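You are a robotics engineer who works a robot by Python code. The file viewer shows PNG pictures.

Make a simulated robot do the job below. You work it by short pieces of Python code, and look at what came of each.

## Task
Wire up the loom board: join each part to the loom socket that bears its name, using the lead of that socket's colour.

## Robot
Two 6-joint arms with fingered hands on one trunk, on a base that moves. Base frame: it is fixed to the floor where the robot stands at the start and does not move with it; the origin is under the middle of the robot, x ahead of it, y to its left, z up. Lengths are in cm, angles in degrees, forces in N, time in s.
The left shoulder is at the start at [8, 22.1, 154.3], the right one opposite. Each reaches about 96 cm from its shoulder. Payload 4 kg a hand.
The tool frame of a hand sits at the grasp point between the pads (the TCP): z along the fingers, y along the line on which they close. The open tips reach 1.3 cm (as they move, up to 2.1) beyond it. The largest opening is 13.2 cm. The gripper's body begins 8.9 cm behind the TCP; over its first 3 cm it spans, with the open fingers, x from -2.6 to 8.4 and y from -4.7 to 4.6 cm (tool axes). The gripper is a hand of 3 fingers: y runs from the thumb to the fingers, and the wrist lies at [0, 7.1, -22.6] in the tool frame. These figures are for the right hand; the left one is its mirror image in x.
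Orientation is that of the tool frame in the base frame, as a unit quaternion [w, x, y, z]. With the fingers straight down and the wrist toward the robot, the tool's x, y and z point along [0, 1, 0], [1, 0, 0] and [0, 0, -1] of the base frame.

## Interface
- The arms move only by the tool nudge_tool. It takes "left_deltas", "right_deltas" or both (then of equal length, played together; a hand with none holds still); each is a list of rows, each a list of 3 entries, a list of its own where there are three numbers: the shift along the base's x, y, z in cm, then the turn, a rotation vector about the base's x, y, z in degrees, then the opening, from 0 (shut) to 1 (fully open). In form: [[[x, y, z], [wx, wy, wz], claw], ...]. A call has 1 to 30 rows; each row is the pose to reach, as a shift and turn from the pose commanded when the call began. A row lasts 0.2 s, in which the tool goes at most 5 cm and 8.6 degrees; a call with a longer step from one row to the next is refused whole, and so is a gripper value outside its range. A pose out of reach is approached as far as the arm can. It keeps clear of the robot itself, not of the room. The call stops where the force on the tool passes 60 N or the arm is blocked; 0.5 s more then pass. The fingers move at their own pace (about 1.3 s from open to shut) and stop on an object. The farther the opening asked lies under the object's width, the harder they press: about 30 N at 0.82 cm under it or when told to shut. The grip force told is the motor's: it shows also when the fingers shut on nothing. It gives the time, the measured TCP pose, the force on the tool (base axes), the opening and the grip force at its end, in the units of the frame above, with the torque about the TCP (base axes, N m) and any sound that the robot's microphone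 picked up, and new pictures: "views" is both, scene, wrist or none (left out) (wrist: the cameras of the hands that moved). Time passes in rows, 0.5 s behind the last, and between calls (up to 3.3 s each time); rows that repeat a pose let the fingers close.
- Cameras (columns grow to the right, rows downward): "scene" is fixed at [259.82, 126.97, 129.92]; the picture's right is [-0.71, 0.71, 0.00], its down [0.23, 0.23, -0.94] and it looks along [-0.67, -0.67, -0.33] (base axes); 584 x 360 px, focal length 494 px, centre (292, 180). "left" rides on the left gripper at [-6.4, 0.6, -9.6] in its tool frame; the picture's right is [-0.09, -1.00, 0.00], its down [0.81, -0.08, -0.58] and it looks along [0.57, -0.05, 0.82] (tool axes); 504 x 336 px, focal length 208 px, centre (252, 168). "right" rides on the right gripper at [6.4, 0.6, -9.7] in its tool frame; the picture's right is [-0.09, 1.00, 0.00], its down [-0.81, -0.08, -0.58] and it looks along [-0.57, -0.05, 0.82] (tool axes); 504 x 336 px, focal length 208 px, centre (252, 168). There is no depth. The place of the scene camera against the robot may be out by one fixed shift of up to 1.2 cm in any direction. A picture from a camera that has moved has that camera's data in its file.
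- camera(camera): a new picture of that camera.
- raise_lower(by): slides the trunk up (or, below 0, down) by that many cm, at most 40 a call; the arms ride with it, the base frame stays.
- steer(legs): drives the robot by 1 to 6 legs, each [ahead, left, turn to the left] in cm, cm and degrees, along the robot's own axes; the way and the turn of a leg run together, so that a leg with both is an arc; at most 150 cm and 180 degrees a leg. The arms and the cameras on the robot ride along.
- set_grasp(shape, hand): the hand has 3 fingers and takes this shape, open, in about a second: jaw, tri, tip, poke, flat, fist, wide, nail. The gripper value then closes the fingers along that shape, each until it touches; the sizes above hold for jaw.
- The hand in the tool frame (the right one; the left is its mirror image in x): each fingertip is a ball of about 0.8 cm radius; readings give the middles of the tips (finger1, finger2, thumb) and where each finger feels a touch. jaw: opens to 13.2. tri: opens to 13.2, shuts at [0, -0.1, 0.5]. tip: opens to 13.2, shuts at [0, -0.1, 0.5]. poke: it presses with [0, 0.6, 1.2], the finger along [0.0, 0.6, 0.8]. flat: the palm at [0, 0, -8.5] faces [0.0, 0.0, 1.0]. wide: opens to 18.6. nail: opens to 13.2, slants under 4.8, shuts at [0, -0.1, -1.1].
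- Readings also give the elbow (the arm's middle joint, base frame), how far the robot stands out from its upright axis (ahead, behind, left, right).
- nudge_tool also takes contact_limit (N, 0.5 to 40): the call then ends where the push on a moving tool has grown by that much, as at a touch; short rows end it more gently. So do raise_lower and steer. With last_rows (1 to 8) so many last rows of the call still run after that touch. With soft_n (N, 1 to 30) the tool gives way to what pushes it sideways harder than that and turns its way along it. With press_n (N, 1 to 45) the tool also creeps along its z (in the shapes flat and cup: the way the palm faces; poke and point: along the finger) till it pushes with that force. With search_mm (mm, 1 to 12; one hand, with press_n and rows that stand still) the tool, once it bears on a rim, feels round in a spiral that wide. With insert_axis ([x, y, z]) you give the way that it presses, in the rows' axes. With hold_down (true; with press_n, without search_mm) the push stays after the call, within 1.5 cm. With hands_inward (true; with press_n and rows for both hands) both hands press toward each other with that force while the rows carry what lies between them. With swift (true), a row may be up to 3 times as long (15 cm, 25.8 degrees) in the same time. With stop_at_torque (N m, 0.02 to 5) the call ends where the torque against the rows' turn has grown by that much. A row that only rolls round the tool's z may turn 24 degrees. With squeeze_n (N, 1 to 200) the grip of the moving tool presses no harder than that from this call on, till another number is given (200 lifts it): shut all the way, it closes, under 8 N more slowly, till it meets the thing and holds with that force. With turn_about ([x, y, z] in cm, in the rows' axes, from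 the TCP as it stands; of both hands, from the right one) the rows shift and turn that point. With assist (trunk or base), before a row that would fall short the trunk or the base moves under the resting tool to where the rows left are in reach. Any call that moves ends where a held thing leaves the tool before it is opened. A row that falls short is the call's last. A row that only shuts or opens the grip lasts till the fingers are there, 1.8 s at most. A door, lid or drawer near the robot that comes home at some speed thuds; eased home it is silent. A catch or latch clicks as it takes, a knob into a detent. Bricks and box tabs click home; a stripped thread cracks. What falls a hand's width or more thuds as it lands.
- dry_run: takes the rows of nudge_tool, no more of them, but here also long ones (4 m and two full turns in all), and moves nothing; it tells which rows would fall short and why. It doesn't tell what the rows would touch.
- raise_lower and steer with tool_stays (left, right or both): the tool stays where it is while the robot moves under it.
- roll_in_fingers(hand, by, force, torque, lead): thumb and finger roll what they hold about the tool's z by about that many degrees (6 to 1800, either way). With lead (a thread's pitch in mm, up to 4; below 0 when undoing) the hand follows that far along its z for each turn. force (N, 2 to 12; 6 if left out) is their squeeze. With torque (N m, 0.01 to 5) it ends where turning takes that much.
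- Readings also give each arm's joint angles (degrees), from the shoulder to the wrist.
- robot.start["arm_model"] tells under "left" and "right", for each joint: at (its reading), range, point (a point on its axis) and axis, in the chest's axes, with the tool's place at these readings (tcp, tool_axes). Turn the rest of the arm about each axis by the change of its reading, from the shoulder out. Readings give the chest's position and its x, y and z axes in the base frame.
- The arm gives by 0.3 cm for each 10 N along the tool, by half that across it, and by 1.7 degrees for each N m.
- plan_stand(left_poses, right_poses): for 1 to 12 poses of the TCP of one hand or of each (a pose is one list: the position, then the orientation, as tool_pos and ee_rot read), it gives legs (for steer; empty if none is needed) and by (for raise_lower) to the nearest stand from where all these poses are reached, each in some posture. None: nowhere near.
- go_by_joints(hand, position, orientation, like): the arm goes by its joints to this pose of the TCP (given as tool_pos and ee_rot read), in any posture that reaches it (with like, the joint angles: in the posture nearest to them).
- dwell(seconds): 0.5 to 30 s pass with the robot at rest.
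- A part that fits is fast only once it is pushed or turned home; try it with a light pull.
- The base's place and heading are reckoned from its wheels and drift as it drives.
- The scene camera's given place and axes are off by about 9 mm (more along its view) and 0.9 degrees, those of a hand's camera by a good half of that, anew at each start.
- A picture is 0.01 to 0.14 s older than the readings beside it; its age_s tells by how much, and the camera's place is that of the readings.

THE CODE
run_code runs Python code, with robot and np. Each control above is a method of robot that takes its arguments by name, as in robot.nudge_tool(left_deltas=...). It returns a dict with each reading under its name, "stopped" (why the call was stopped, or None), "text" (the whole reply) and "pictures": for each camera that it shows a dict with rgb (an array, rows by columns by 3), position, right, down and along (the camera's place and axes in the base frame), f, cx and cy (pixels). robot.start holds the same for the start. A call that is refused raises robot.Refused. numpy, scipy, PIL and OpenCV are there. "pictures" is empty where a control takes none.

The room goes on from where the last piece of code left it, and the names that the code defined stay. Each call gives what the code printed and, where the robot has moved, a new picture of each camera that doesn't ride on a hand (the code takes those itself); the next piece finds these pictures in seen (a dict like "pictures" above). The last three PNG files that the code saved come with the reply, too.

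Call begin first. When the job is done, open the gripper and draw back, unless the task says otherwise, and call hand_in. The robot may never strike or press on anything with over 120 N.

Request:
begin()

```text
The code runs in /workdir/runs/start0.
t: 0.0
left_tool_pos: [52.68, 17.69, 87.04]
left_ee_rot: [-0.001, 0.707, 0.707, -0.001]
left_force: [0.0, 0.0, -0.7]
left_wrist_torque: [0.0, -0.01, -0.02]
left_width: 13.2
left_gripper_force: 0.1
left_shape: jaw
left_fingertips: [[-1.18, 7.43, 0.45], [1.15, 7.35, 0.49], [0.02, -7.49, 0.37]]
left_joint angles: [-4.8, 25.0, 0.0, 50.9, 3.4, -115.6, 5.1]
left_elbow: [27.35, 20.53, 121.8]
right_tool_pos: [60.64, -21.97, 93.3]
right_ee_rot: [0.0, 0.707, 0.707, 0.0]
right_force: [0.1, 1.0, -0.2]
right_wrist_torque: [-0.01, 0.01, 0.02]
right_width: 13.19
right_gripper_force: 0.0
right_shape: jaw
right_fingertips: [[1.21, 7.36, 0.54], [-1.17, 7.41, 0.55], [0.0, -7.5, 0.4]]
right_joint angles: [-0.1, 40.1, 0.0, 35.9, 0.1, -115.9, 0.1]
right_elbow: [35.37, -21.99, 128.14]
trunk travel left (down, up): [-79.6, 4.4]
robot x, y, heading: [0.11, 0.11, 0.0]
stands out: [73.2, 29.0, 29.8, 29.3]
chest position: [0.53, 0.04, 154.35]
chest axes: [[1.0, 0.0, -0.0033], [0.0, 1.0, 0.0001], [0.0033, -0.0001, 1.0]]
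at 0 s; pictures: scene
```

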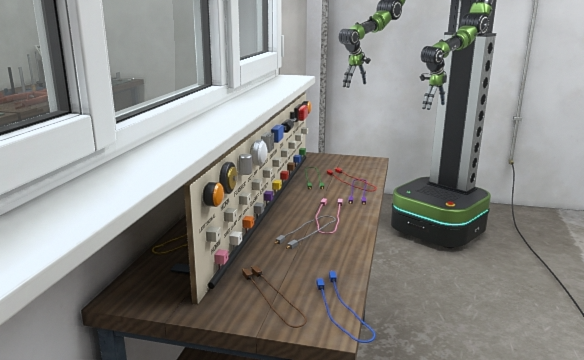

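```python
import json, os
from PIL import Image
print(os.getcwd())
print({k:v for k,v in robot.start.items() if k not in ('pictures','text')})
def save(p,name,s=2):
    im=Image.fromarray(p['rgb']); im=im.resize((im.width*s,im.height*s),Image.LANCZOS); im.save(name)
for c in ['scene','left','right']:
    r=robot.camera(camera=c)
    p=r['pictures'][c]
    print(c,{k:v for k,v in p.items() if k!='rgb'})
    save(p,c+'.png',3 if c=='scene' else 2)
print(r['text'])
```

```text
/workdir/runs/start0
{'stopped': None, 't': 0.0, 'left_tool_pos': [52.68, 17.69, 87.04], 'left_ee_rot': [-0.001, 0.707, 0.707, -0.001], 'left_force': [0.0, 0.0, -0.7], 'left_wrist_torque': [0.0, -0.01, -0.02], 'left_width': 13.2, 'left_gripper_force': 0.1, 'left_shape': 'jaw', 'left_fingertips': [[-1.18, 7.43, 0.45], [1.15, 7.35, 0.49], [0.02, -7.49, 0.37]], 'left_joint angles': [-4.8, 25.0, 0.0, 50.9, 3.4, -115.6, 5.1], 'left_elbow': [27.35, 20.53, 121.8], 'right_tool_pos': [60.64, -21.97, 93.3], 'right_ee_rot': [0.0, 0.707, 0.707, 0.0], 'right_force': [0.1, 1.0, -0.2], 'right_wrist_torque': [-0.01, 0.01, 0.02], 'right_width': 13.19, 'right_gripper_force': 0.0, 'right_shape': 'jaw', 'right_fingertips': [[1.21, 7.36, 0.54], [-1.17, 7.41, 0.55], [0.0, -7.5, 0.4]], 'right_joint angles': [-0.1, 40.1, 0.0, 35.9, 0.1, -115.9, 0.1], 'right_elbow': [35.37, -21.99, 128.14], 'trunk travel left (down, up)': [-79.6, 4.4], 'robot x, y, heading': [0.11, 0.11, 0.0], 'stands out': [73.2, 29.0, 29.8, 29.3], 'chest position': [0.53, 0.04, 154.35], 'chest axes': [[1.0, 0.0, -0.0033], [0.0, 1.0, 0.0001], [0.0033, -0.0001, 1.0]], 'arm_model': {'left': {'at': [-4.79, 24.98, 0.0, 50.89, 3.4, -115.6, 5.15], 'range': [[-107.0, 107.0], [-66.0, 124.0], [0.0, 0.0], [2.0, 147.0], [-164.0, 164.0], [-115.0, 115.0], [-172.0, 172.0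]], 'point': [[7.45, 22.1, 10.4], [7.49, 22.1, 0.04], [12.26, 21.7, -10.14], [26.81, 20.49, -32.29], [36.48, 19.68, -38.61], [58.97, 17.8, -44.21], [54.51, 17.8, -49.59]], 'axis': [[-0.0033, 0.0001, 1.0], [-0.0834, -0.9965, -0.0002], [0.0, 0.0, 0.0], [-0.0834, -0.9965, -0.0002], [-0.9672, 0.081, 0.2408], [-0.0691, -0.996, 0.0574], [0.6384, 0.0001, 0.7697]], 'slides': [False, False, False, False, False, False, False], 'tcp': [52.03, 17.79, -66.81], 'tool_axes': [[0.0, 1.0, -0.0001], [1.0, 0.0, 0.0058], [0.0058, -0.0001, -1.0]]}, 'right': {'at': [-0.09, 40.13, 0.0, 35.87, 0.06, -115.87, 0.11], 'range': [[-107.0, 107.0], [-66.0, 124.0], [0.0, 0.0], [2.0, 147.0], [-164.0, 164.0], [-115.0, 115.0], [-172.0, 172.0]], 'point': [[7.45, -22.07, 10.4], [7.49, -22.07, 0.04], [14.77, -22.06, -8.54], [34.64, -22.03, -26.1], [44.37, -22.01, -32.39], [66.95, -21.97, -37.95], [62.48, -21.97, -43.34]], 'axis': [[0.0033, -0.0001, -1.0], [0.0016, -1.0, 0.0001], [0.0, 0.0, 0.0], [0.0016, -1.0, 0.0001], [0.9711, 0.0016, -0.2388], [0.0014, -1.0, -0.001], [-0.6386, -0.0001, -0.7695]], 'slides': [False, False, False, False, False, False, False], 'tcp': [60.0, -21.98, -60.55], 'tool_axes': [[0.0, 1.0, -0.0002], [1.0, 0.0, 0.0054], [0.0054, -0.0002, -1.0]]}}}
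scene {'position': array([259.82, 126.97, 129.92]), 'right': array([-0.7074,  0.7069,  0.    ]), 'down': array([ 0.233 ,  0.2332, -0.9441]), 'along': array([-0.6673, -0.6678, -0.3297]), 'f': 494.5, 'cx': 292.0, 'cy': 180.0, 'age_s': 0.085}
left {'position': array([53.06, 11.41, 96.83]), 'right': array([-0.9957, -0.0926,  0.002 ]), 'down': array([-0.0746,  0.8143,  0.5755]), 'along': array([-0.0549,  0.573 , -0.8178]), 'f': 208.4, 'cx': 252.0, 'cy': 168.0, 'age_s': 0.084}
right {'position': array([ 61.25, -15.67, 103.07]), 'right': array([ 0.9957, -0.0931, -0.0013]), 'down': array([-0.0754, -0.8138,  0.5762]), 'along': array([-0.0547, -0.5735, -0.8173]), 'f': 208.4, 'cx': 252.0, 'cy': 168.0, 'age_s': 0.113}
taken
at 0 s; pictures: scene.png, left.png, right.png
```

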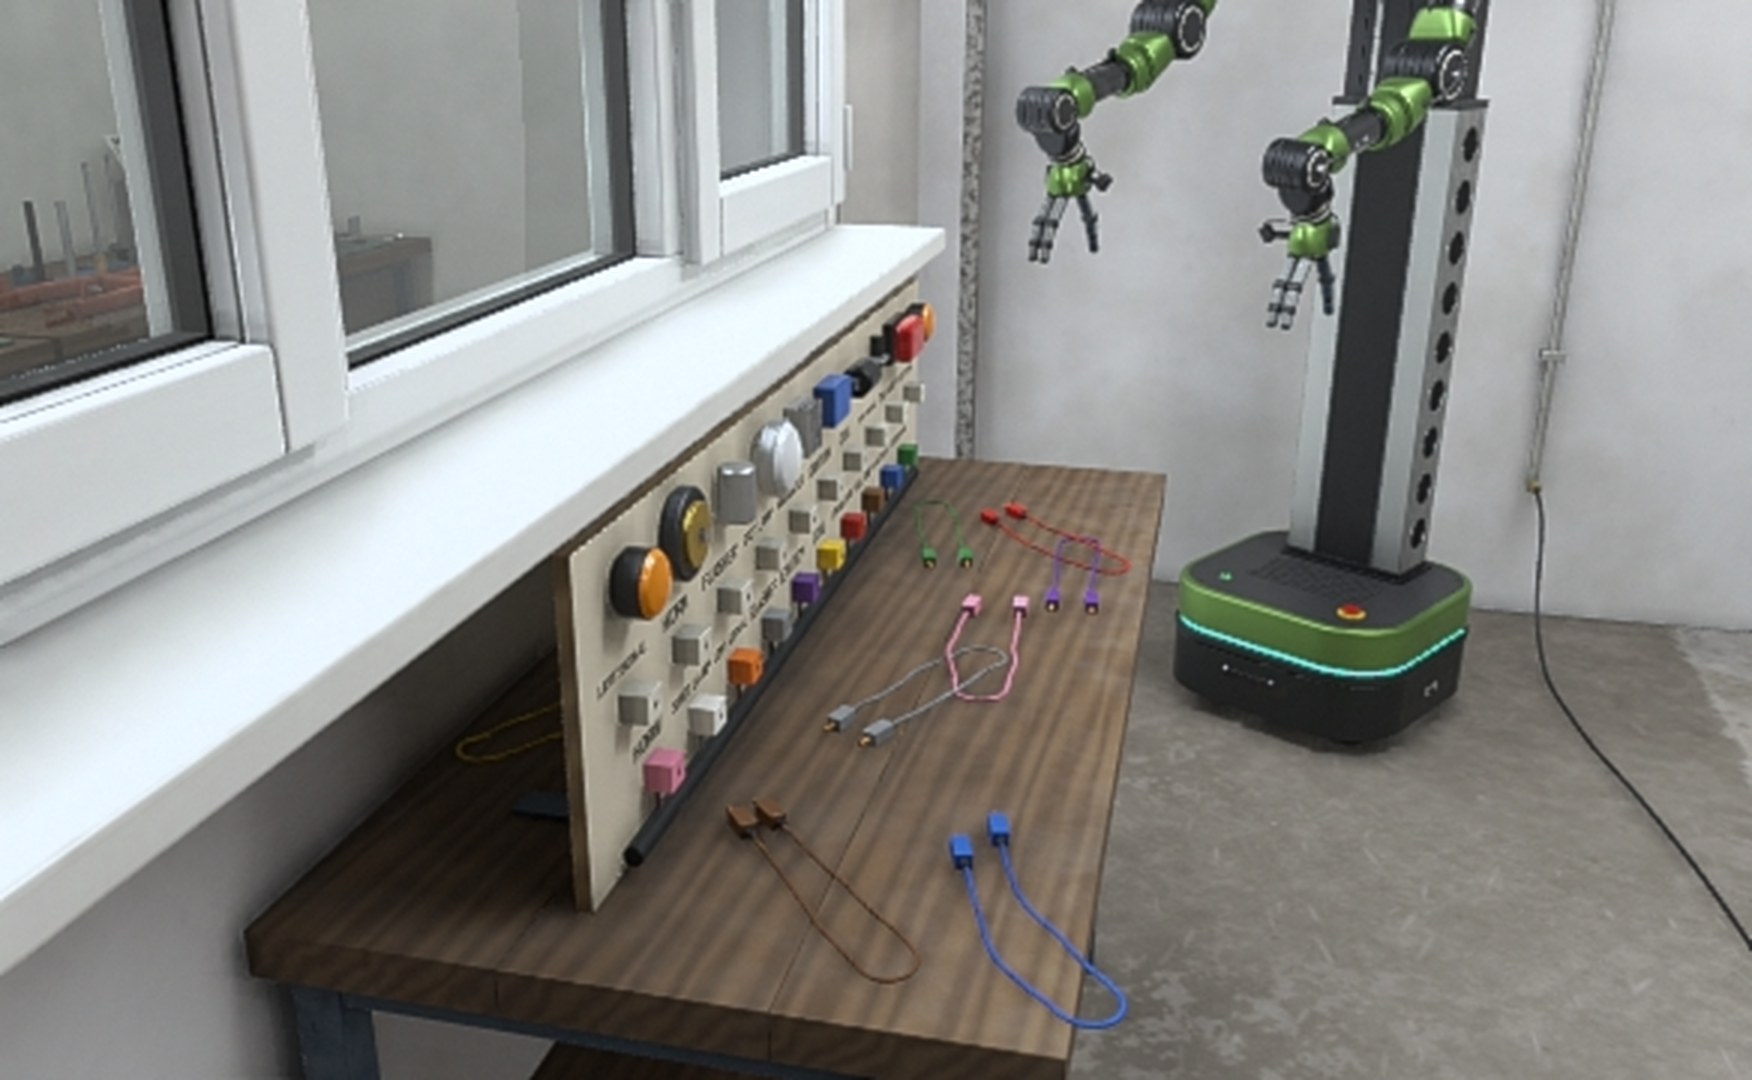

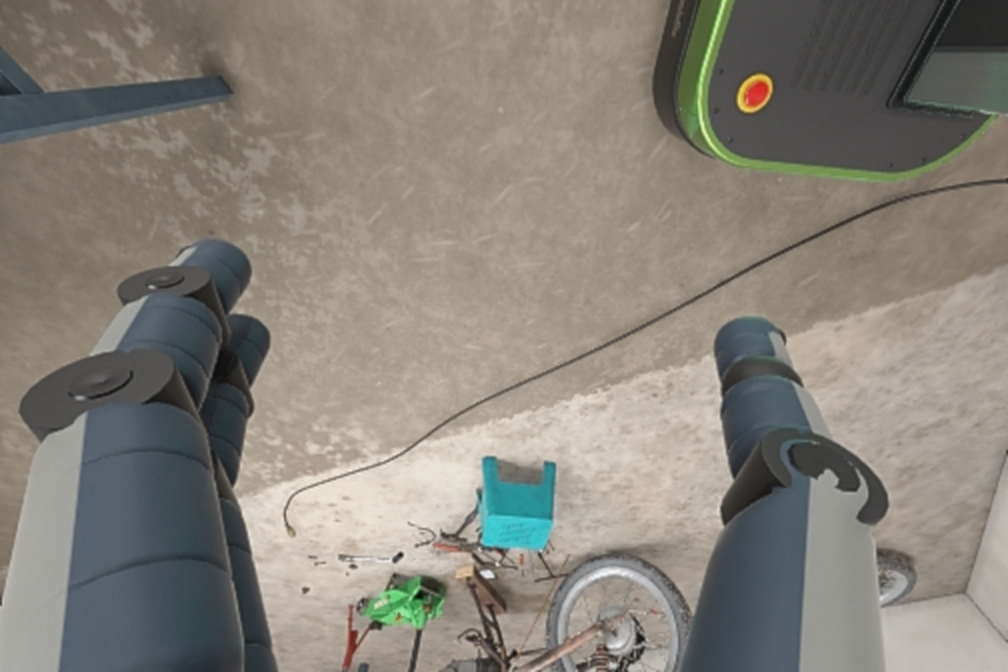

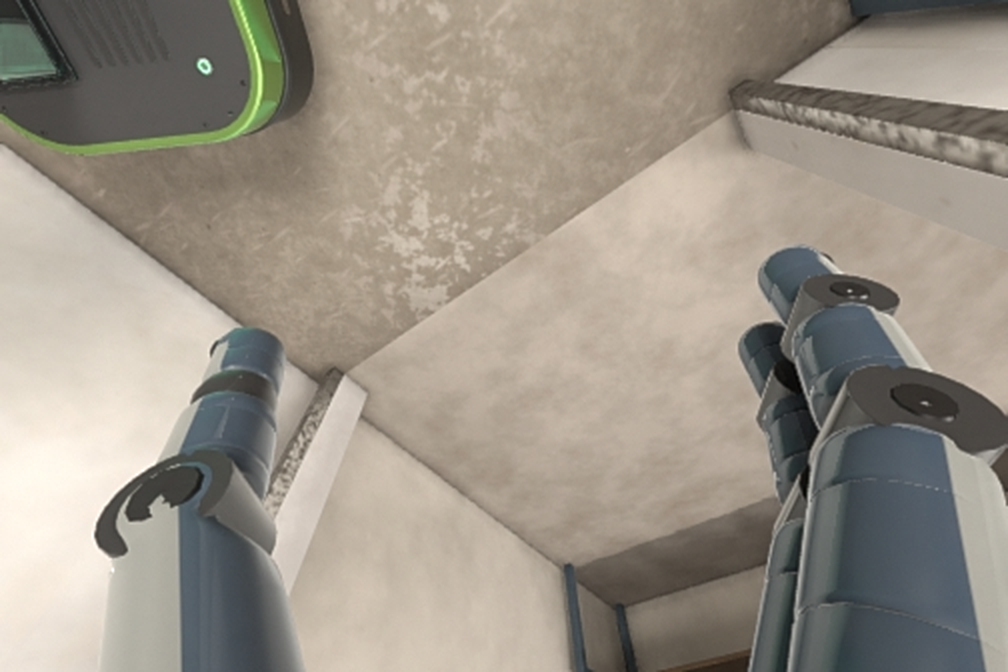

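```python
import time
S=robot.camera(camera='scene')['pictures']['scene']
L=robot.camera(camera='left')['pictures']['left']
def ray(p,u,v):
    d=p['along']+p['right']*(u-p['cx'])/p['f']+p['down']*(v-p['cy'])/p['f']
    return p['position'],d/np.linalg.norm(d)
def hit(p,u,v,z):
    o,d=ray(p,u,v); return o+d*(z-o[2])/d[2]
print('leg foot',hit(L,112,45,0))
for z in [60,70,75,80,90]:
    print(z,[np.round(hit(S,u/3,v/3,z)[:2],1) for u,v in [(1166,477),(1068,1060),(247,935),(590,910),(918,475)]])
print(hit(S,1350/3,745/3,0),hit(S,1180/3,680/3,0))
im=Image.fromarray(S['rgb']).crop((140,70,400,340)).resize((1300,1350),Image.BICUBIC); im.save('a.png')
```

```text
leg foot [108.04456468  24.32821699   0.        ]
60 [array([62.9, -3.3]), array([188.1,  74.6]), array([223.1,  18. ]), array([201.3,  34.7]), array([ 90.7, -32.6])]
70 [array([91.1, 15.3]), array([198.4,  82.1]), array([228.3,  33.6]), array([209.7,  47.9]), array([114.9,  -9.8])]
75 [array([105.2,  24.7]), array([203.5,  85.9]), array([231. ,  41.4]), array([213.9,  54.5]), array([127. ,   1.6])]
80 [array([119.3,  34. ]), array([208.6,  89.6]), array([233.6,  49.2]), array([218.1,  61.1]), array([139.1,  13. ])]
90 [array([147.4,  52.6]), array([218.9,  97.1]), array([238.8,  64.8]), array([226.4,  74.3]), array([163.2,  35.9])]
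[16.69340288 11.29442017  0.        ] [ 14.65963497 -28.43106926   0.        ]
at 0 s; pictures: a.png
```

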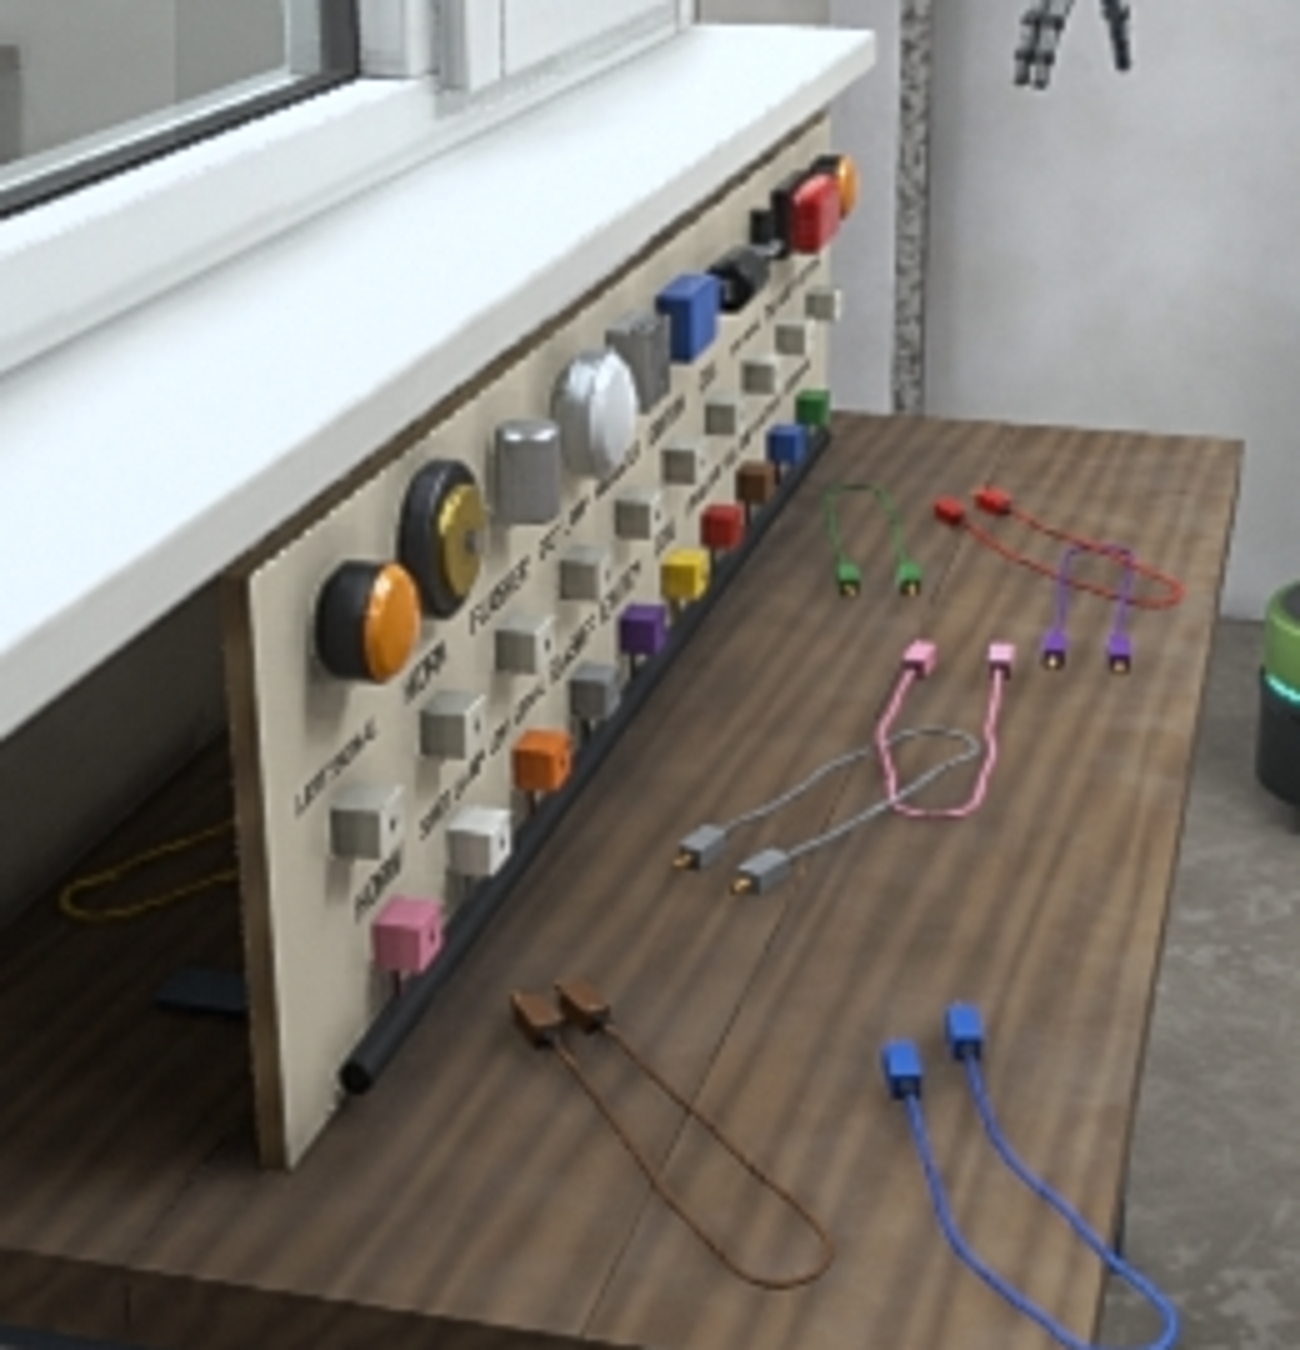

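```python
lib = r'''
import numpy as np, cv2
from PIL import Image, ImageDraw
from scipy.spatial.transform import Rotation as Rot
def q2R(q): return Rot.from_quat([q[1],q[2],q[3],q[0]]).as_matrix()
def R2q(R):
    q=Rot.from_matrix(R).as_quat(); return [float(q[3]),float(q[0]),float(q[1]),float(q[2])]
def rv(v): return Rot.from_rotvec(np.radians(v)).as_matrix()
def Rz(a): return rv([0,0,a])
def unit(v): v=np.array(v,float); return v/np.linalg.norm(v)
def proj(p,P):
    d=np.array(P,float)-p['position']; z=d@p['along']
    return np.stack([p['cx']+p['f']*(d@p['right'])/z,p['cy']+p['f']*(d@p['down'])/z],-1)
def tri(rays):
    A=np.zeros((3,3));b=np.zeros(3)
    for o,d in rays:
        M=np.eye(3)-np.outer(d,d);A+=M;b+=M@o
    P=np.linalg.solve(A,b)
    return P,[round(float(np.linalg.norm(np.cross(P-o,d))),2) for o,d in rays]
AM=robot.start['arm_model']
IDX=[0,1,3,4,5,6]
def fk(h,q,pts=False):
    m=AM[h];R=np.eye(3);t=np.zeros(3);P=[];A=[]
    for i in IDX:
        a=unit(m['axis'][i]);p=np.array(m['point'][i])
        P.append(R@p+t);A.append(R@a)
        Ri=rv(a*(q[i]-m['at'][i]));ti=p-Ri@p
        t=R@ti+t;R=R@Ri
    pos=R@np.array(m['tcp'])+t;Rt=R@np.array(m['tool_axes']).T
    return (pos,Rt,np.array(P),np.array(A)) if pts else (pos,Rt)
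def ik(h,pos,R,q0,it=40):
    q=np.array(q0,float);rg=np.array(AM[h]['range'])
    for k in range(it):
        p,Rt,P,A=fk(h,q,True)
        e=np.r_[pos-p,20*Rot.from_matrix(R@Rt.T).as_rotvec()]
        if np.linalg.norm(e)<0.02: break
        J=np.r_[np.cross(A,p-P).T,20*A.T]
        dq=np.degrees(J.T@np.linalg.solve(J@J.T+0.5*np.eye(6),e))
        m=np.abs(dq).max()
        if m>25:dq*=25/m
        q[IDX]+=dq;q=np.clip(q,rg[:,0],rg[:,1])
    return q,np.linalg.norm(e)
def margin(h,q):
    rg=np.array(AM[h]['range']);return float(np.minimum(q-rg[:,0],rg[:,1]-q)[IDX].min())
'''
open('lib0.py','w').write(lib); exec(lib)
for nm,(u,v) in dict(stool=(515,470),wheel=(620,560),green=(410,590),cableend=(290,530),cable=(700,295),wheel2=(900,575)).items():
    print(nm,hit(L,u/2,v/2,0).round(0))
n=np.array([0.528,-0.849,0]);t=np.array([0.849,0.528,0])
def hitn(p,u,v,c):
    o,d=ray(p,u,v); return o+d*(c-o@n)/(d@n)
def f5(u,v): return 140+u/5,70+v/5
for nm,uv,c in [('top near',(250,572),66.7),('top far',(830,112),66.7),('pink',(433,938),64.5),('green',(826,408),64.5),('up0',(393,822),64.5),('up9',(838,305),64.5),('lamp',(400,622),62.5)]:
    P=hitn(S,*f5(*uv),c);print(nm,round(P@n,1),round(P@t,1),P[2].round(1))
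for c in [60,66,70,75,80]:
    print(c,[ (round(hitn(S,u/3,v/3,c)@t,1),hitn(S,u/3,v/3,c)[2].round(1)) for u,v in [(944,229),(0,925),(944,248),(0,975)]])
```

```text
stool [ 37. 139.   0.]
wheel [-18. 199.   0.]
green [ 79. 237.   0.]
cableend [127. 187.   0.]
cable [-4. 61.  0.]
wheel2 [-155.  201.    0.]
top near 66.7 209.4 99.5
top far 66.7 104.7 99.7
pink 64.5 198.8 79.3
green 64.5 115.9 79.8
up0 64.5 202.6 86.5
up9 64.5 111.8 86.6
lamp 62.5 205.7 96.5
60 [(np.float64(123.3), np.float64(108.2)), (np.float64(259.7), np.float64(107.1)), (np.float64(123.1), np.float64(106.1)), (np.float64(260.1), np.float64(105.7))]
66 [(np.float64(91.1), np.float64(103.9)), (np.float64(254.3), np.float64(102.6)), (np.float64(90.9), np.float64(101.4)), (np.float64(254.7), np.float64(101.0))]
70 [(np.float64(69.6), np.float64(101.1)), (np.float64(250.6), np.float64(99.6)), (np.float64(69.4), np.float64(98.3)), (np.float64(251.1), np.float64(97.8))]
75 [(np.float64(42.8), np.float64(97.6)), (np.float64(246.1), np.float64(95.9)), (np.float64(42.5), np.float64(94.4)), (np.float64(246.6), np.float64(93.9))]
80 [(np.float64(16.0), np.float64(94.0)), (np.float64(241.5), np.float64(92.1)), (np.float64(15.7), np.float64(90.5)), (np.float64(242.1), np.float64(89.9))]
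at 0 s; pictures: none, as the robot has not moved
```

```python
lib=r'''
def ori(h,a,yaw=0,cam='top',roll=0):
    # robot-aligned axes: z tilted forward by a from straight down; pinch axis horizontal
    s,c=np.sin(np.radians(a)),np.cos(np.radians(a))
    z=np.array([s,0,-c]);up=np.array([c,0,s])
    x=up*(1 if h=='right' else -1)*(1 if cam=='top' else -1)
    y=np.cross(z,x)
    return Rz(yaw)@np.array([x,y,z]).T@Rz(roll)
rng=np.random.default_rng(0)
def iks(h,pos,R,N=14):
    out=[];rg=np.array(AM[h]['range'])
    for k in range(N):
        q0=np.array([rng.uniform(-40,40),rng.uniform(0,70),0,rng.uniform(20,110),rng.uniform(-160,160),rng.uniform(-110,110),rng.uniform(-170,170)])
        q,e=ik(h,np.array(pos,float),R,q0)
        if e<0.1 and not any(np.abs(q-o).max()<3 for o in out): out.append(q)
    return out
'''
open('lib1.py','w').write(lib); exec(lib)
np.set_printoptions(suppress=True,precision=2,linewidth=160)
for cam in ['top','bot']:
  for a in [0,30,45,60,90,120]:
    if cam=='bot' and a>45: continue
    for pos in [[55,-15,-45],[70,-15,-45],[60,-15,-65]]:
        print(cam,a,pos,[q[IDX].round(0).astype(int).tolist() for q in iks('right',pos,ori('right',a,0,cam),8)])
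```

```text
top 0 [55, -15, -45] [[0, 18, 99, -137, 110, -72], [0, 18, 99, 43, -110, 108]]
top 0 [70, -15, -45] [[0, 42, 58, -140, 98, -83], [0, 42, 58, 40, -98, 97]]
top 0 [60, -15, -65] [[0, 26, 53, 41, -81, 83], [0, 26, 53, -139, 81, -97]]
top 30 [55, -15, -45] [[0, 0, 116, 40, -87, 88]]
top 30 [70, -15, -45] [[0, 22, 87, 40, -82, 83], [0, 22, 87, -140, 82, -97]]
top 30 [60, -15, -65] [[0, 6, 75, -133, 62, -117], [0, 6, 75, 47, -62, 63]]
top 45 [55, -15, -45] [[0, -9, 119, -137, 72, -106], [0, -9, 119, 43, -72, 74]]
top 45 [70, -15, -45] [[0, 14, 93, 44, -69, 71], [0, 14, 93, -136, 69, -109]]
top 45 [60, -15, -65] [[0, 0, 76, 58, -49, 44], [0, 0, 76, -122, 49, -136]]
top 60 [55, -15, -45] [[0, -16, 117, -129, 55, -126], [0, -16, 117, 51, -55, 54]]
top 60 [70, -15, -45] [[0, 7, 94, 52, -55, 54]]
top 60 [60, -15, -65] [[0, -2, 70, 80, -41, 13], [0, -2, 70, -100, 41, -167]]
top 90 [55, -15, -45] [[0, -19, 101, -81, 41, 168], [0, -19, 101, 99, -41, -12]]
top 90 [70, -15, -45] [[0, 4, 79, -82, 40, 169], [0, 4, 79, 98, -41, -11]]
top 90 [60, -15, -65] [[0, 12, 26, -47, 62, 117], [0, 12, 26, 133, -62, -63]]
top 120 [55, -15, -45] [[0, -7, 71, 135, -65, -67], [0, -7, 71, -45, 65, 113]]
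top 120 [70, -15, -45] [[0, 21, 34, 137, -71, -73], [0, 21, 34, -43, 71, 107]]
top 120 [60, -15, -65] []
bot 0 [55, -15, -45] []
bot 0 [70, -15, -45] [[-13, 46, 51, -40, -104, -85], [-13, 46, 51, 140, 104, 95]]
bot 0 [60, -15, -65] [[-15, 30, 46, -38, -89, -70], [-15, 30, 46, 142, 89, 110]]
bot 30 [55, -15, -45] [[-21, 4, 112, 131, 100, 106], [-21, 4, 112, -49, -101, -74]]
bot 30 [70, -15, -45] [[-15, 25, 83, -46, -91, -71], [-15, 25, 82, 134, 91, 109]]
bot 30 [60, -15, -65] [[-19, 10, 70, -49, -75, -49], [-19, 10, 70, 131, 75, 131]]
bot 45 [55, -15, -45] [[-24, -4, 115, -54, -89, -59], [-24, -4, 115, 126, 89, 121]]
bot 45 [70, -15, -45] [[-17, 17, 89, -52, -80, -59], [-17, 17, 88, 128, 80, 121]]
bot 45 [60, -15, -65] [[-21, 5, 71, 120, 67, 150], [-21, 5, 71, -60, -67, -30]]
at 0 s; pictures: none, as the robot has not moved
```

```python
lib=r'''
HEAD=-58.1
W=Rz(HEAD)   # table frame -> base frame
ST={}
def upd(r):
    for k,v in r.items():
        if k not in('pictures',): ST[k]=v
    return r
def pose(h): return W.T@np.array(ST[h+'_tool_pos']),W.T@q2R(ST[h+'_ee_rot'])
def force(h): return W.T@np.array(ST[h+'_force'])
def base():
    x,y,a=ST['robot x, y, heading'];p=W.T@np.array([x,y,0]);return np.array([p[0],p[1],a-HEAD])
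def wcam(p):
    q=dict(p)
    for k in['position','right','down','along']: q[k]=W.T@np.array(p[k])
    return q
def cam(c): return wcam(robot.camera(camera=c)['pictures'][c])
OPEN={'left':1.0,'right':1.0}
def rows_to(h,pos=None,R=None,op=None,step=4.0,ang=7.0,n=None):
    p0,R0=pose(h)
    dp=np.zeros(3) if pos is None else np.array(pos,float)-p0
    w=np.zeros(3) if R is None else np.degrees(Rot.from_matrix(R@R0.T).as_rotvec())
    if n is None: n=max(1,int(np.ceil(np.linalg.norm(dp)/step)),int(np.ceil(np.linalg.norm(w)/ang)))
    if op is not None: OPEN[h]=op
    return [[(W@dp*(i+1)/n).tolist(),(W@w*(i+1)/n).tolist(),float(OPEN[h])] for i in range(n)]
def nudge(h,rows,**k):
    r=upd(robot.nudge_tool(**{h+'_deltas':rows},**k))
    if r['stopped']: print('STOPPED:',r['stopped'])
    return r
def move(h,pos=None,R=None,op=None,step=4.0,ang=7.0,hold=0,**k):
    while True:
        rows=rows_to(h,pos,R,op,step,ang)
        if len(rows)+hold<=30: return nudge(h,rows+[rows[-1]]*hold,**k)
        r=nudge(h,rows[:25],**k)
        if r['stopped']: return r
        if len(rows_to(h,pos,R,op,step,ang))>=len(rows)-3: print('no progress');return r
def rel(h,d,op=None,step=4.0,hold=0,**k):
    d=np.array(d,float);n=max(1,int(np.ceil(np.linalg.norm(d)/step)))
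    if op is not None: OPEN[h]=op
    rows=[[(W@d*(i+1)/n).tolist(),[0,0,0],float(OPEN[h])] for i in range(n)]
    return nudge(h,rows+[rows[-1]]*hold,**k)
def show(h):
    p,R=pose(h);print(h,'p',p.round(2),'z',R[:,2].round(2),'y',R[:,1].round(2),'F',force(h).round(1),'w',ST[h+'_width'],'g',ST[h+'_gripper_force'],'q',[ST[h+'_joint angles'][i] for i in IDX])
def drive(n_,t_,a_=0,**k):
    b=base();d=Rz(-b[2])@np.array([n_-b[0],t_-b[1],0]);r=upd(robot.steer(legs=[[float(d[0]),float(d[1]),float(a_-b[2])]],**k))
    if r['stopped']: print('STOPPED:',r['stopped'])
    return r
'''
open('lib2.py','w').write(lib); exec(lib)
upd(robot.start)
for h,sg in [('left',1),('right',-1)]:
    R=W.T@ori(h,60);p=W.T@np.array([52,sg*20,105])
    rows=rows_to(h,p,R)
    print(robot.dry_run(**{h+'_deltas':rows})['text'])
```

```text
left hand would fall short: row 1, 2, 3, 4, 5, 6 (row 1: joint 5 at its end (1 is at the shoulder); short by 1.2 cm and 6.0 degrees; another posture of the arm reaches the last pose; with assist the robot looks for a place from which the rows are in reach)
left fingertips at the last pose, as now bent (base frame): [[52.8, 27.5, 106.0], [51.6, 27.5, 103.9], [52.2, 12.6, 105.0]]
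right hand would fall short: row 1, 2, 3, 4, 5, 6, 7, 8, 9, 10, 11, 12, 13, 14, 15 (row 1: joint 5 at its end (1 is at the shoulder); short by 1.0 cm and 7.0 degrees; another posture of the arm reaches the last pose; with assist the robot looks for a place from which the rows are in reach)
right fingertips at the last pose, as now bent (base frame): [[52.8, -27.4, 106.0], [51.6, -27.4, 103.9], [52.1, -12.5, 105.0]]
at 0 s; pictures: scene
```

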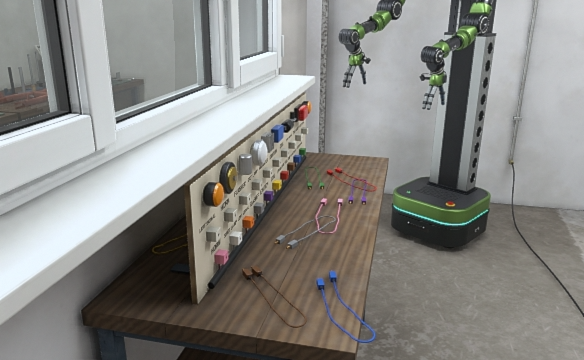

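```python
for h,sg in [('left',1),('right',-1)]:
    R=ori(h,60);p=np.array([55,sg*20,105.])
    sol=iks(h,p-np.array(ST['chest position']),R)
    print([q.round(0) for q in sol])
    q=[s for s in sol if s[5]<0][0]
    r=upd(robot.go_by_joints(hand=h,position=p.tolist(),orientation=R2q(R),like=q.tolist()))
    print(r['text'])
```

```text
[array([  10.,  -16.,    0.,  110., -120.,   60., -139.]), array([ 10., -16.,   0., 110.,  60., -60.,  41.])]
t: 3.3
left_tool_pos: [54.92, 19.93, 104.97]
left_ee_rot: [0.498, 0.001, 0.867, 0.001]
left_force: [0.0, -0.2, 1.0]
left_wrist_torque: [0.0, -0.01, -0.03]
left_width: 13.2
left_gripper_force: 0.1
left_shape: jaw
left_fingertips: [[-1.18, 7.43, 0.45], [1.15, 7.35, 0.49], [0.02, -7.49, 0.37]]
left_joint angles: [10.4, -16.1, 0.0, 111.1, 60.3, -60.0, 40.7]
left_elbow: [1.27, 20.67, 117.21]
right_tool_pos: [60.65, -21.97, 93.3]
right_ee_rot: [0.0, 0.707, 0.707, 0.0]
right_force: [-0.4, -0.9, 0.3]
right_wrist_torque: [-0.03, 0.03, -0.02]
right_width: 13.19
right_gripper_force: 0.0
right_shape: jaw
right_fingertips: [[1.21, 7.36, 0.54], [-1.17, 7.41, 0.55], [0.0, -7.5, 0.4]]
right_joint angles: [-0.1, 40.8, 0.0, 34.5, 0.1, -115.3, 0.1]
right_elbow: [35.57, -22.06, 128.51]
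trunk travel left (down, up): [-79.6, 4.4]
robot x, y, heading: [0.11, 0.11, 0.0]
stands out: [73.2, 29.0, 33.8, 29.3]
chest position: [0.31, -0.1, 154.29]
chest axes: [[1.0, 0.0, -0.0023], [0.0, 1.0, 0.0], [0.0023, 0.0, 1.0]]
[array([ 10., -16.,   0., 110.,  60., -60.,  41.]), array([  10.,  -16.,    0.,  110., -120.,   60., -139.])]
t: 6.3
left_tool_pos: [54.96, 19.92, 104.98]
left_ee_rot: [0.498, 0.001, 0.867, 0.001]
left_force: [-0.2, 0.2, -0.5]
left_wrist_torque: [-0.02, 0.02, 0.0]
left_width: 13.2
left_gripper_force: 0.1
left_shape: jaw
left_fingertips: [[-1.18, 7.43, 0.45], [1.15, 7.35, 0.49], [0.02, -7.49, 0.37]]
left_joint angles: [10.3, -15.8, 0.0, 110.8, 60.2, -60.0, 40.9]
left_elbow: [1.54, 20.98, 116.89]
right_tool_pos: [55.21, -20.01, 104.99]
right_ee_rot: [0.001, 0.866, -0.001, 0.5]
right_force: [0.3, 0.3, -1.1]
right_wrist_torque: [-0.03, -0.02, 0.0]
right_width: 13.19
right_gripper_force: 0.1
right_shape: jaw
right_fingertips: [[1.21, 7.36, 0.54], [-1.17, 7.41, 0.55], [0.0, -7.5, 0.4]]
right_joint angles: [10.2, -15.7, 0.0, 110.4, 60.3, -59.6, 40.7]
right_elbow: [1.66, -20.79, 117.22]
trunk travel left (down, up): [-79.6, 4.4]
robot x, y, heading: [0.11, 0.11, 0.0]
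stands out: [57.4, 29.0, 33.8, 33.7]
chest position: [0.16, -0.06, 154.31]
chest axes: [[1.0, 0.0, -0.0012], [0.0, 1.0, 0.0], [0.0012, 0.0, 1.0]]
at 6 s; pictures: scene
```

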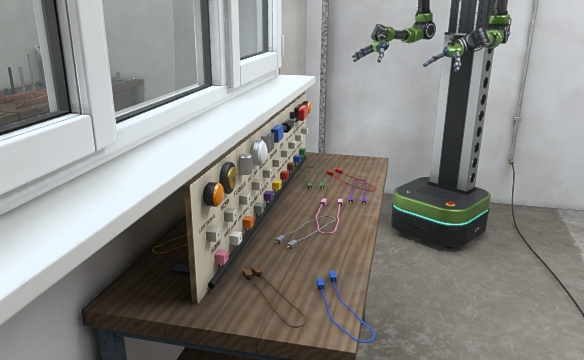

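```python
move('left',R=W.T@ori('left',110,0))
move('right',R=W.T@ori('right',110,-35))
show('left');show('right')
A=cam('left');B=cam('right');save(A,'left.png');save(B,'right.png')
```

```text
left p [ 12.14  57.14 104.97] z [0.5  0.79 0.35] y [-0.85  0.53  0.  ] F [0.1 0.4 0.6] w 13.2 g 0.1 q [11.1, -9.2, 71.1, 123.2, -67.3, -53.4]
right p [ 46.04  36.21 104.99] z [0.82 0.56 0.08] y [ 0.56 -0.83  0.07] F [ 0.2 -0.1  0.5] w 13.19 g 0.0 q [-11.3, -17.4, 90.3, 164.7, -18.8, -81.2]
at 11 s; pictures: scene, left.png, right.png
```

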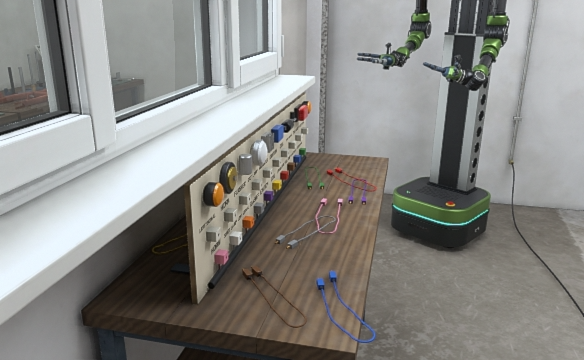

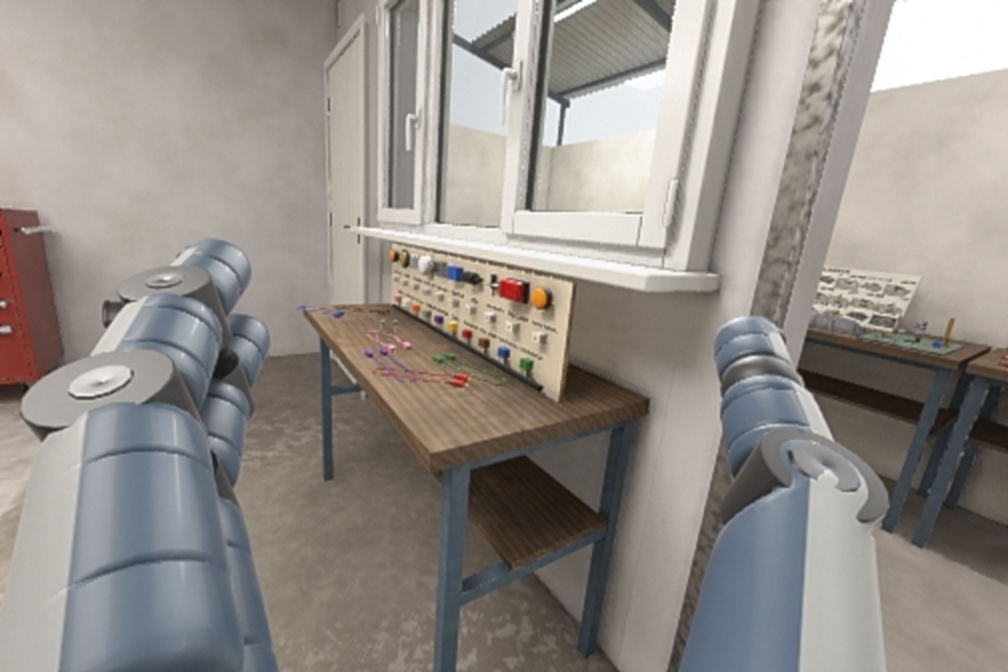

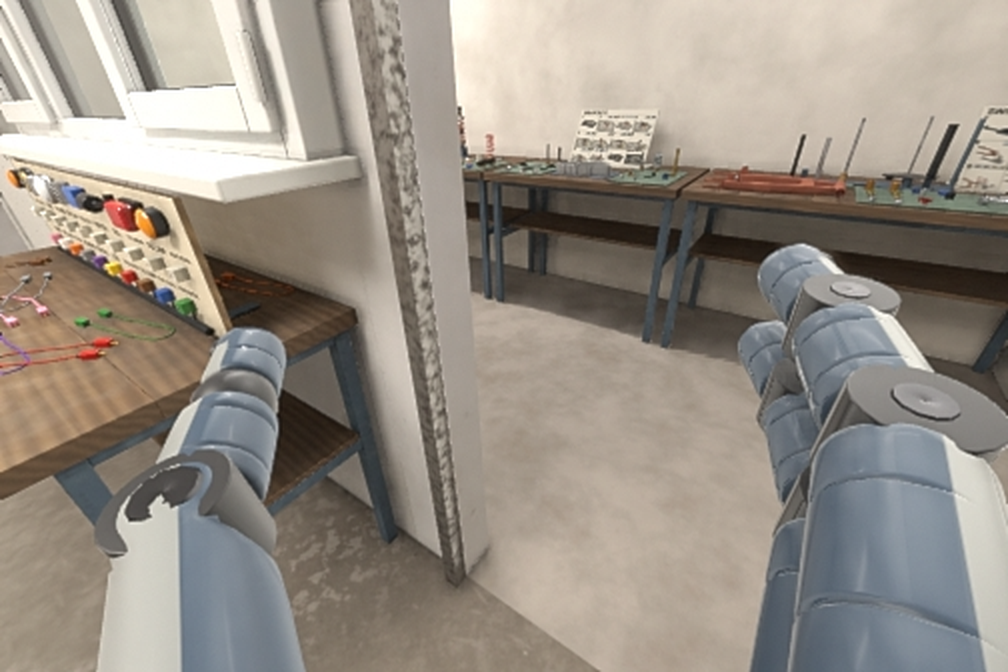

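```python
Sw=wcam(S)
def r2(p,u,v,s=2): return ray(p,u/s,v/s)
print('table front corner',tri([r2(A,432,455),r2(Sw,1166,477,3)]))
print('table back corner',tri([r2(A,648,399),r2(B,355,309)]))
print('sill front',tri([r2(A,645,278),r2(B,217,181),r2(Sw,944,229,3)]))
print('sill front low',tri([r2(A,644,292),r2(B,219,200),r2(Sw,944,248,3)]))
print('sill back',tri([r2(A,719,275),r2(B,358,157)]))
print('board top',tri([r2(A,571,283),r2(B,173,197),ray(Sw,*f5(830,112))]))
print('board bottom',hit(A,559/2,402/2,75))
print('door',hit(B,455/2,585/2,0),hit(B,488/2,550/2,0),'leg',hit(B,388/2,540/2,0))
show('right')
Image.fromarray(B['rgb']).crop((60,100,200,190)).resize((1120,720),Image.BICUBIC).save('a.png')
```

```text
table front corner (array([ 32.94, 100.25,  73.38]), [2.02, 2.02])
table back corner (array([82.5 , 99.29, 73.27]), [0.28, 0.28])
sill front (array([ 64.6 ,  92.7 , 102.32]), [1.05, 1.65, 2.16])
sill front low (array([64.34, 92.45, 99.97]), [1.1, 1.94, 2.19])
sill back (array([ 83.18,  89.9 , 102.18]), [0.17, 0.17])
board top (array([ 64.52, 109.75,  98.69]), [0.93, 1.59, 2.18])
board bottom [ 59.85 103.7   75.  ]
door [78.5  77.74 -0.  ] [90.94 76.24 -0.  ] leg [ 77.51 102.07  -0.  ]
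right p [ 46.04  36.21 104.99] z [0.82 0.56 0.08] y [ 0.56 -0.83  0.07] F [ 0.2 -0.1  0.5] w 13.19 g 0.0 q [-11.3, -17.4, 90.3, 164.7, -18.8, -81.2]
at 11 s; pictures: a.png
```

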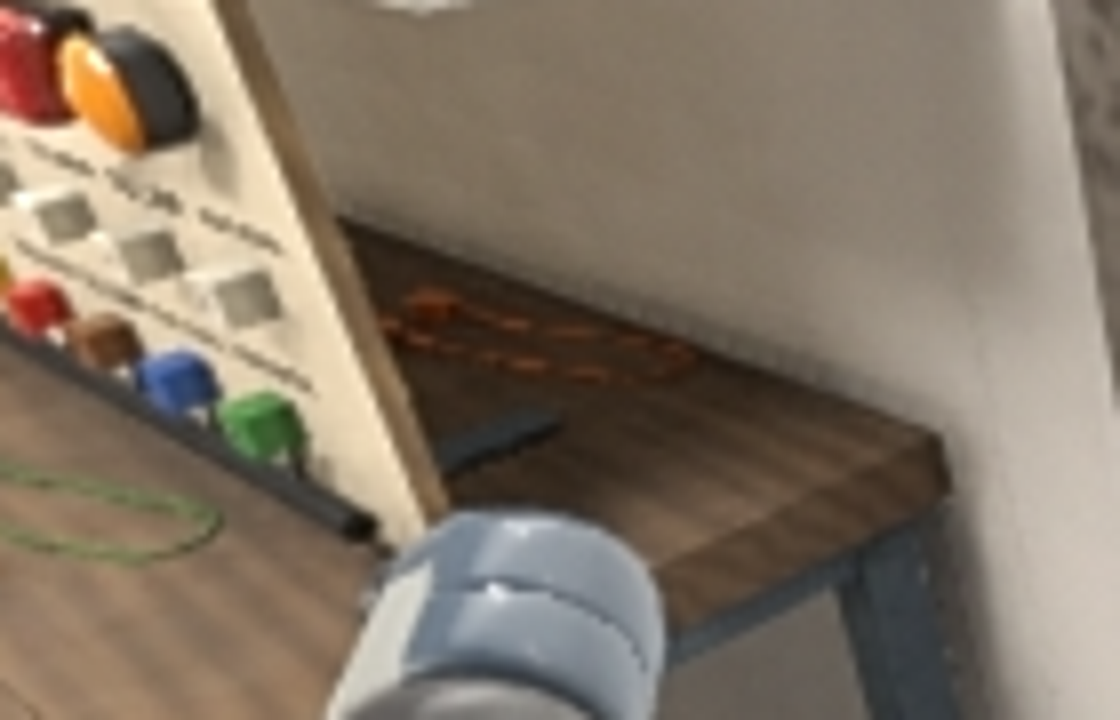

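```python
move('right',R=W.T@ori('right',100,0))
show('right')
drive(42,10,90)
upd(robot.raise_lower(by=-18))
print(base());show('right');show('left')
p,R=pose('right')
move('right',[71,70,84],ori('right',110,90))
show('right')
B=cam('right');save(B,'right.png',3)
```

```text
right p [ 46.15  36.06 105.04] z [0.52 0.84 0.17] y [ 0.85 -0.52 -0.01] F [-1.  -0.5 -0.7] w 13.19 g 0.1 q [11.9, -13.8, 82.7, 113.6, -59.2, -36.6]
[36.72 22.02 91.3 ]
right p [55.4  77.04 87.11] z [-0.03  0.98  0.17] y [ 1.    0.03 -0.  ] F [ 0.5 -0.2  0.4] w 13.19 g 0.1 q [11.8, -13.8, 82.6, 113.7, -59.1, -36.8]
left p [15.27 76.04 87.24] z [-0.02  0.94  0.35] y [-1.   -0.02  0.  ] F [-0.4 -0.2  0. ] w 13.2 g 0.0 q [11.2, -9.2, 71.2, 123.1, -67.4, -53.3]
right p [71.29 70.13 83.95] z [0.   0.94 0.34] y [ 1. -0. -0.] F [ 0.7  0.2 -0.1] w 13.19 g 0.1 q [47.9, -4.1, 59.7, 103.7, -97.2, -46.8]
at 21 s; pictures: scene, right.png
```

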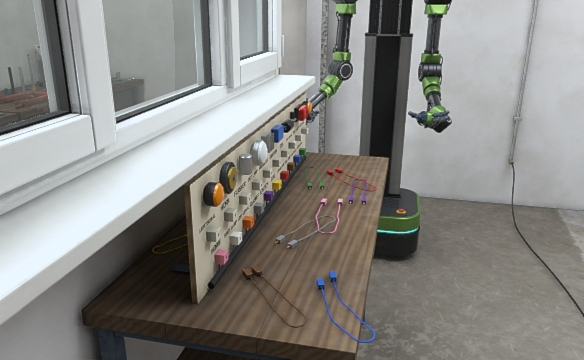

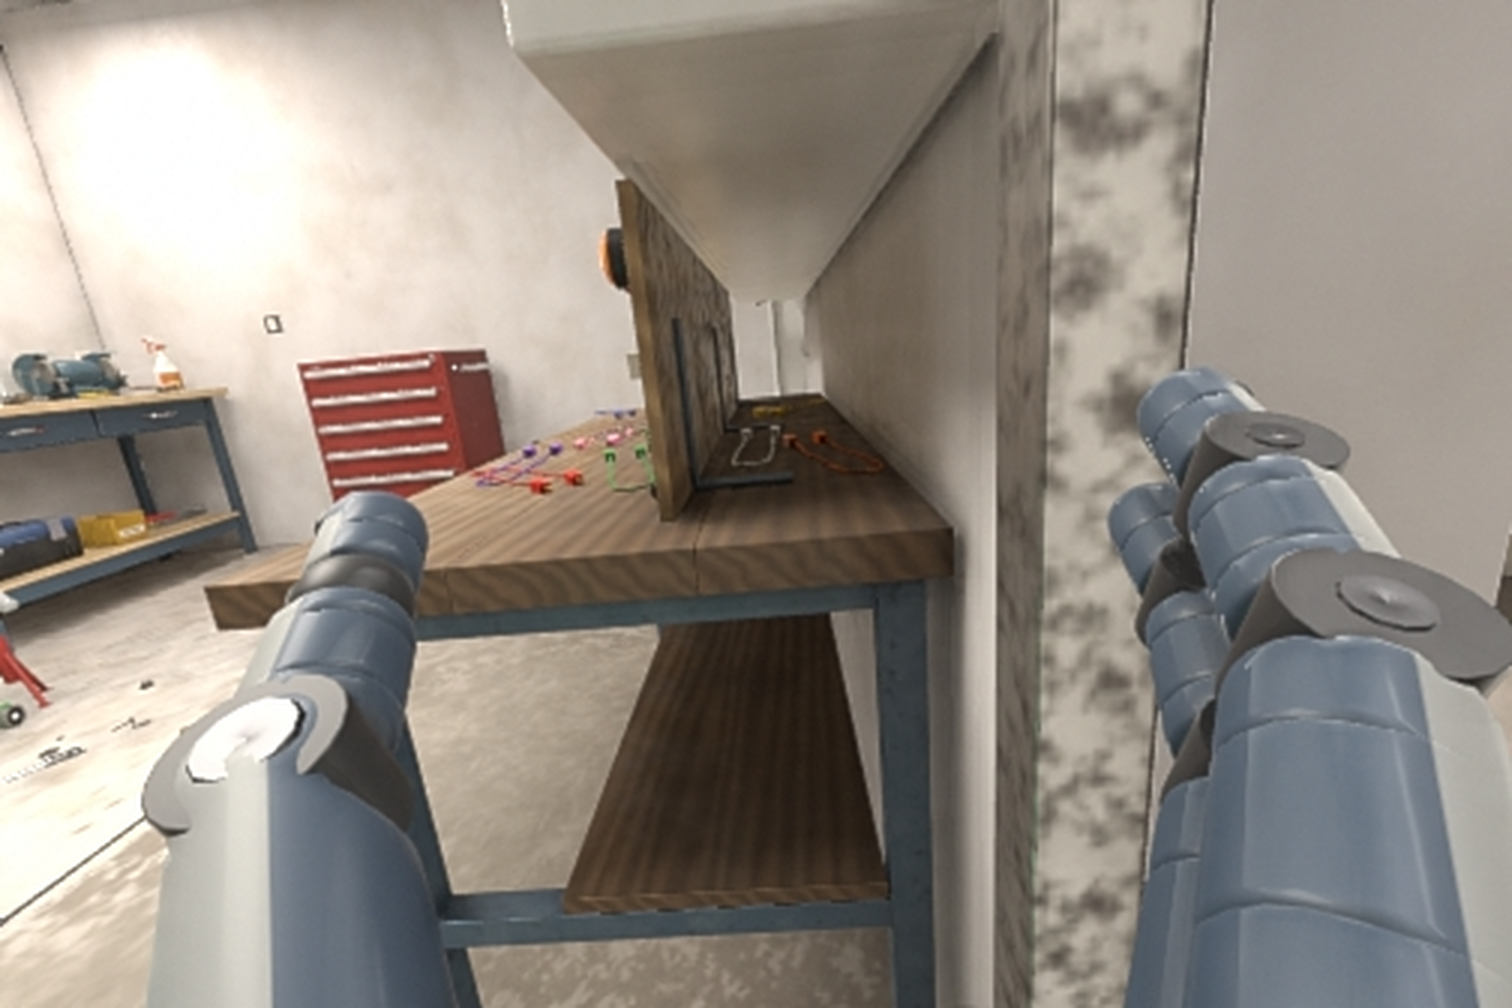

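```python
B_tunnel=B
def goto(n_,t_,a_=None,**k):
    b=base();d=Rz(-b[2])@np.array([n_-b[0],t_-b[1],0]);legs=[]
    if np.linalg.norm(d)>0.3: legs.append([float(d[0]),float(d[1]),0])
    if a_ is not None and abs(a_-b[2])>0.3: legs.append([0,0,float(a_-b[2])])
    if not legs: return
    r=upd(robot.steer(legs=legs,**k))
    if r['stopped']: print('STOPPED:',r['stopped'])
    return r
move('right',[57,72,87],ori('right',90,90))
move('left',R=ori('left',90,90))
upd(robot.raise_lower(by=8))
goto(-12,45,0)
goto(-12,158,0)
print(base());show('left');show('right')
A=cam('left');B=cam('right');save(A,'left.png');save(B,'right.png')
```

```text
[-11.44 157.03  -0.5 ]
left p [ 43.59 176.44  95.02] z [ 1.   -0.03  0.  ] y [ 0.03  1.   -0.  ] F [-0.8 -0.8  0.7] w 13.2 g 0.0 q [12.3, -16.8, 92.3, 100.5, -54.9, -17.8]
right p [ 37.88 134.09  94.81] z [ 1.   -0.03  0.03] y [-0.03 -1.    0.  ] F [-0.6  0.4  0.6] w 13.19 g 0.1 q [20.9, -23.2, 95.1, 101.8, -62.0, -22.7]
at 39 s; pictures: scene, left.png, right.png
```

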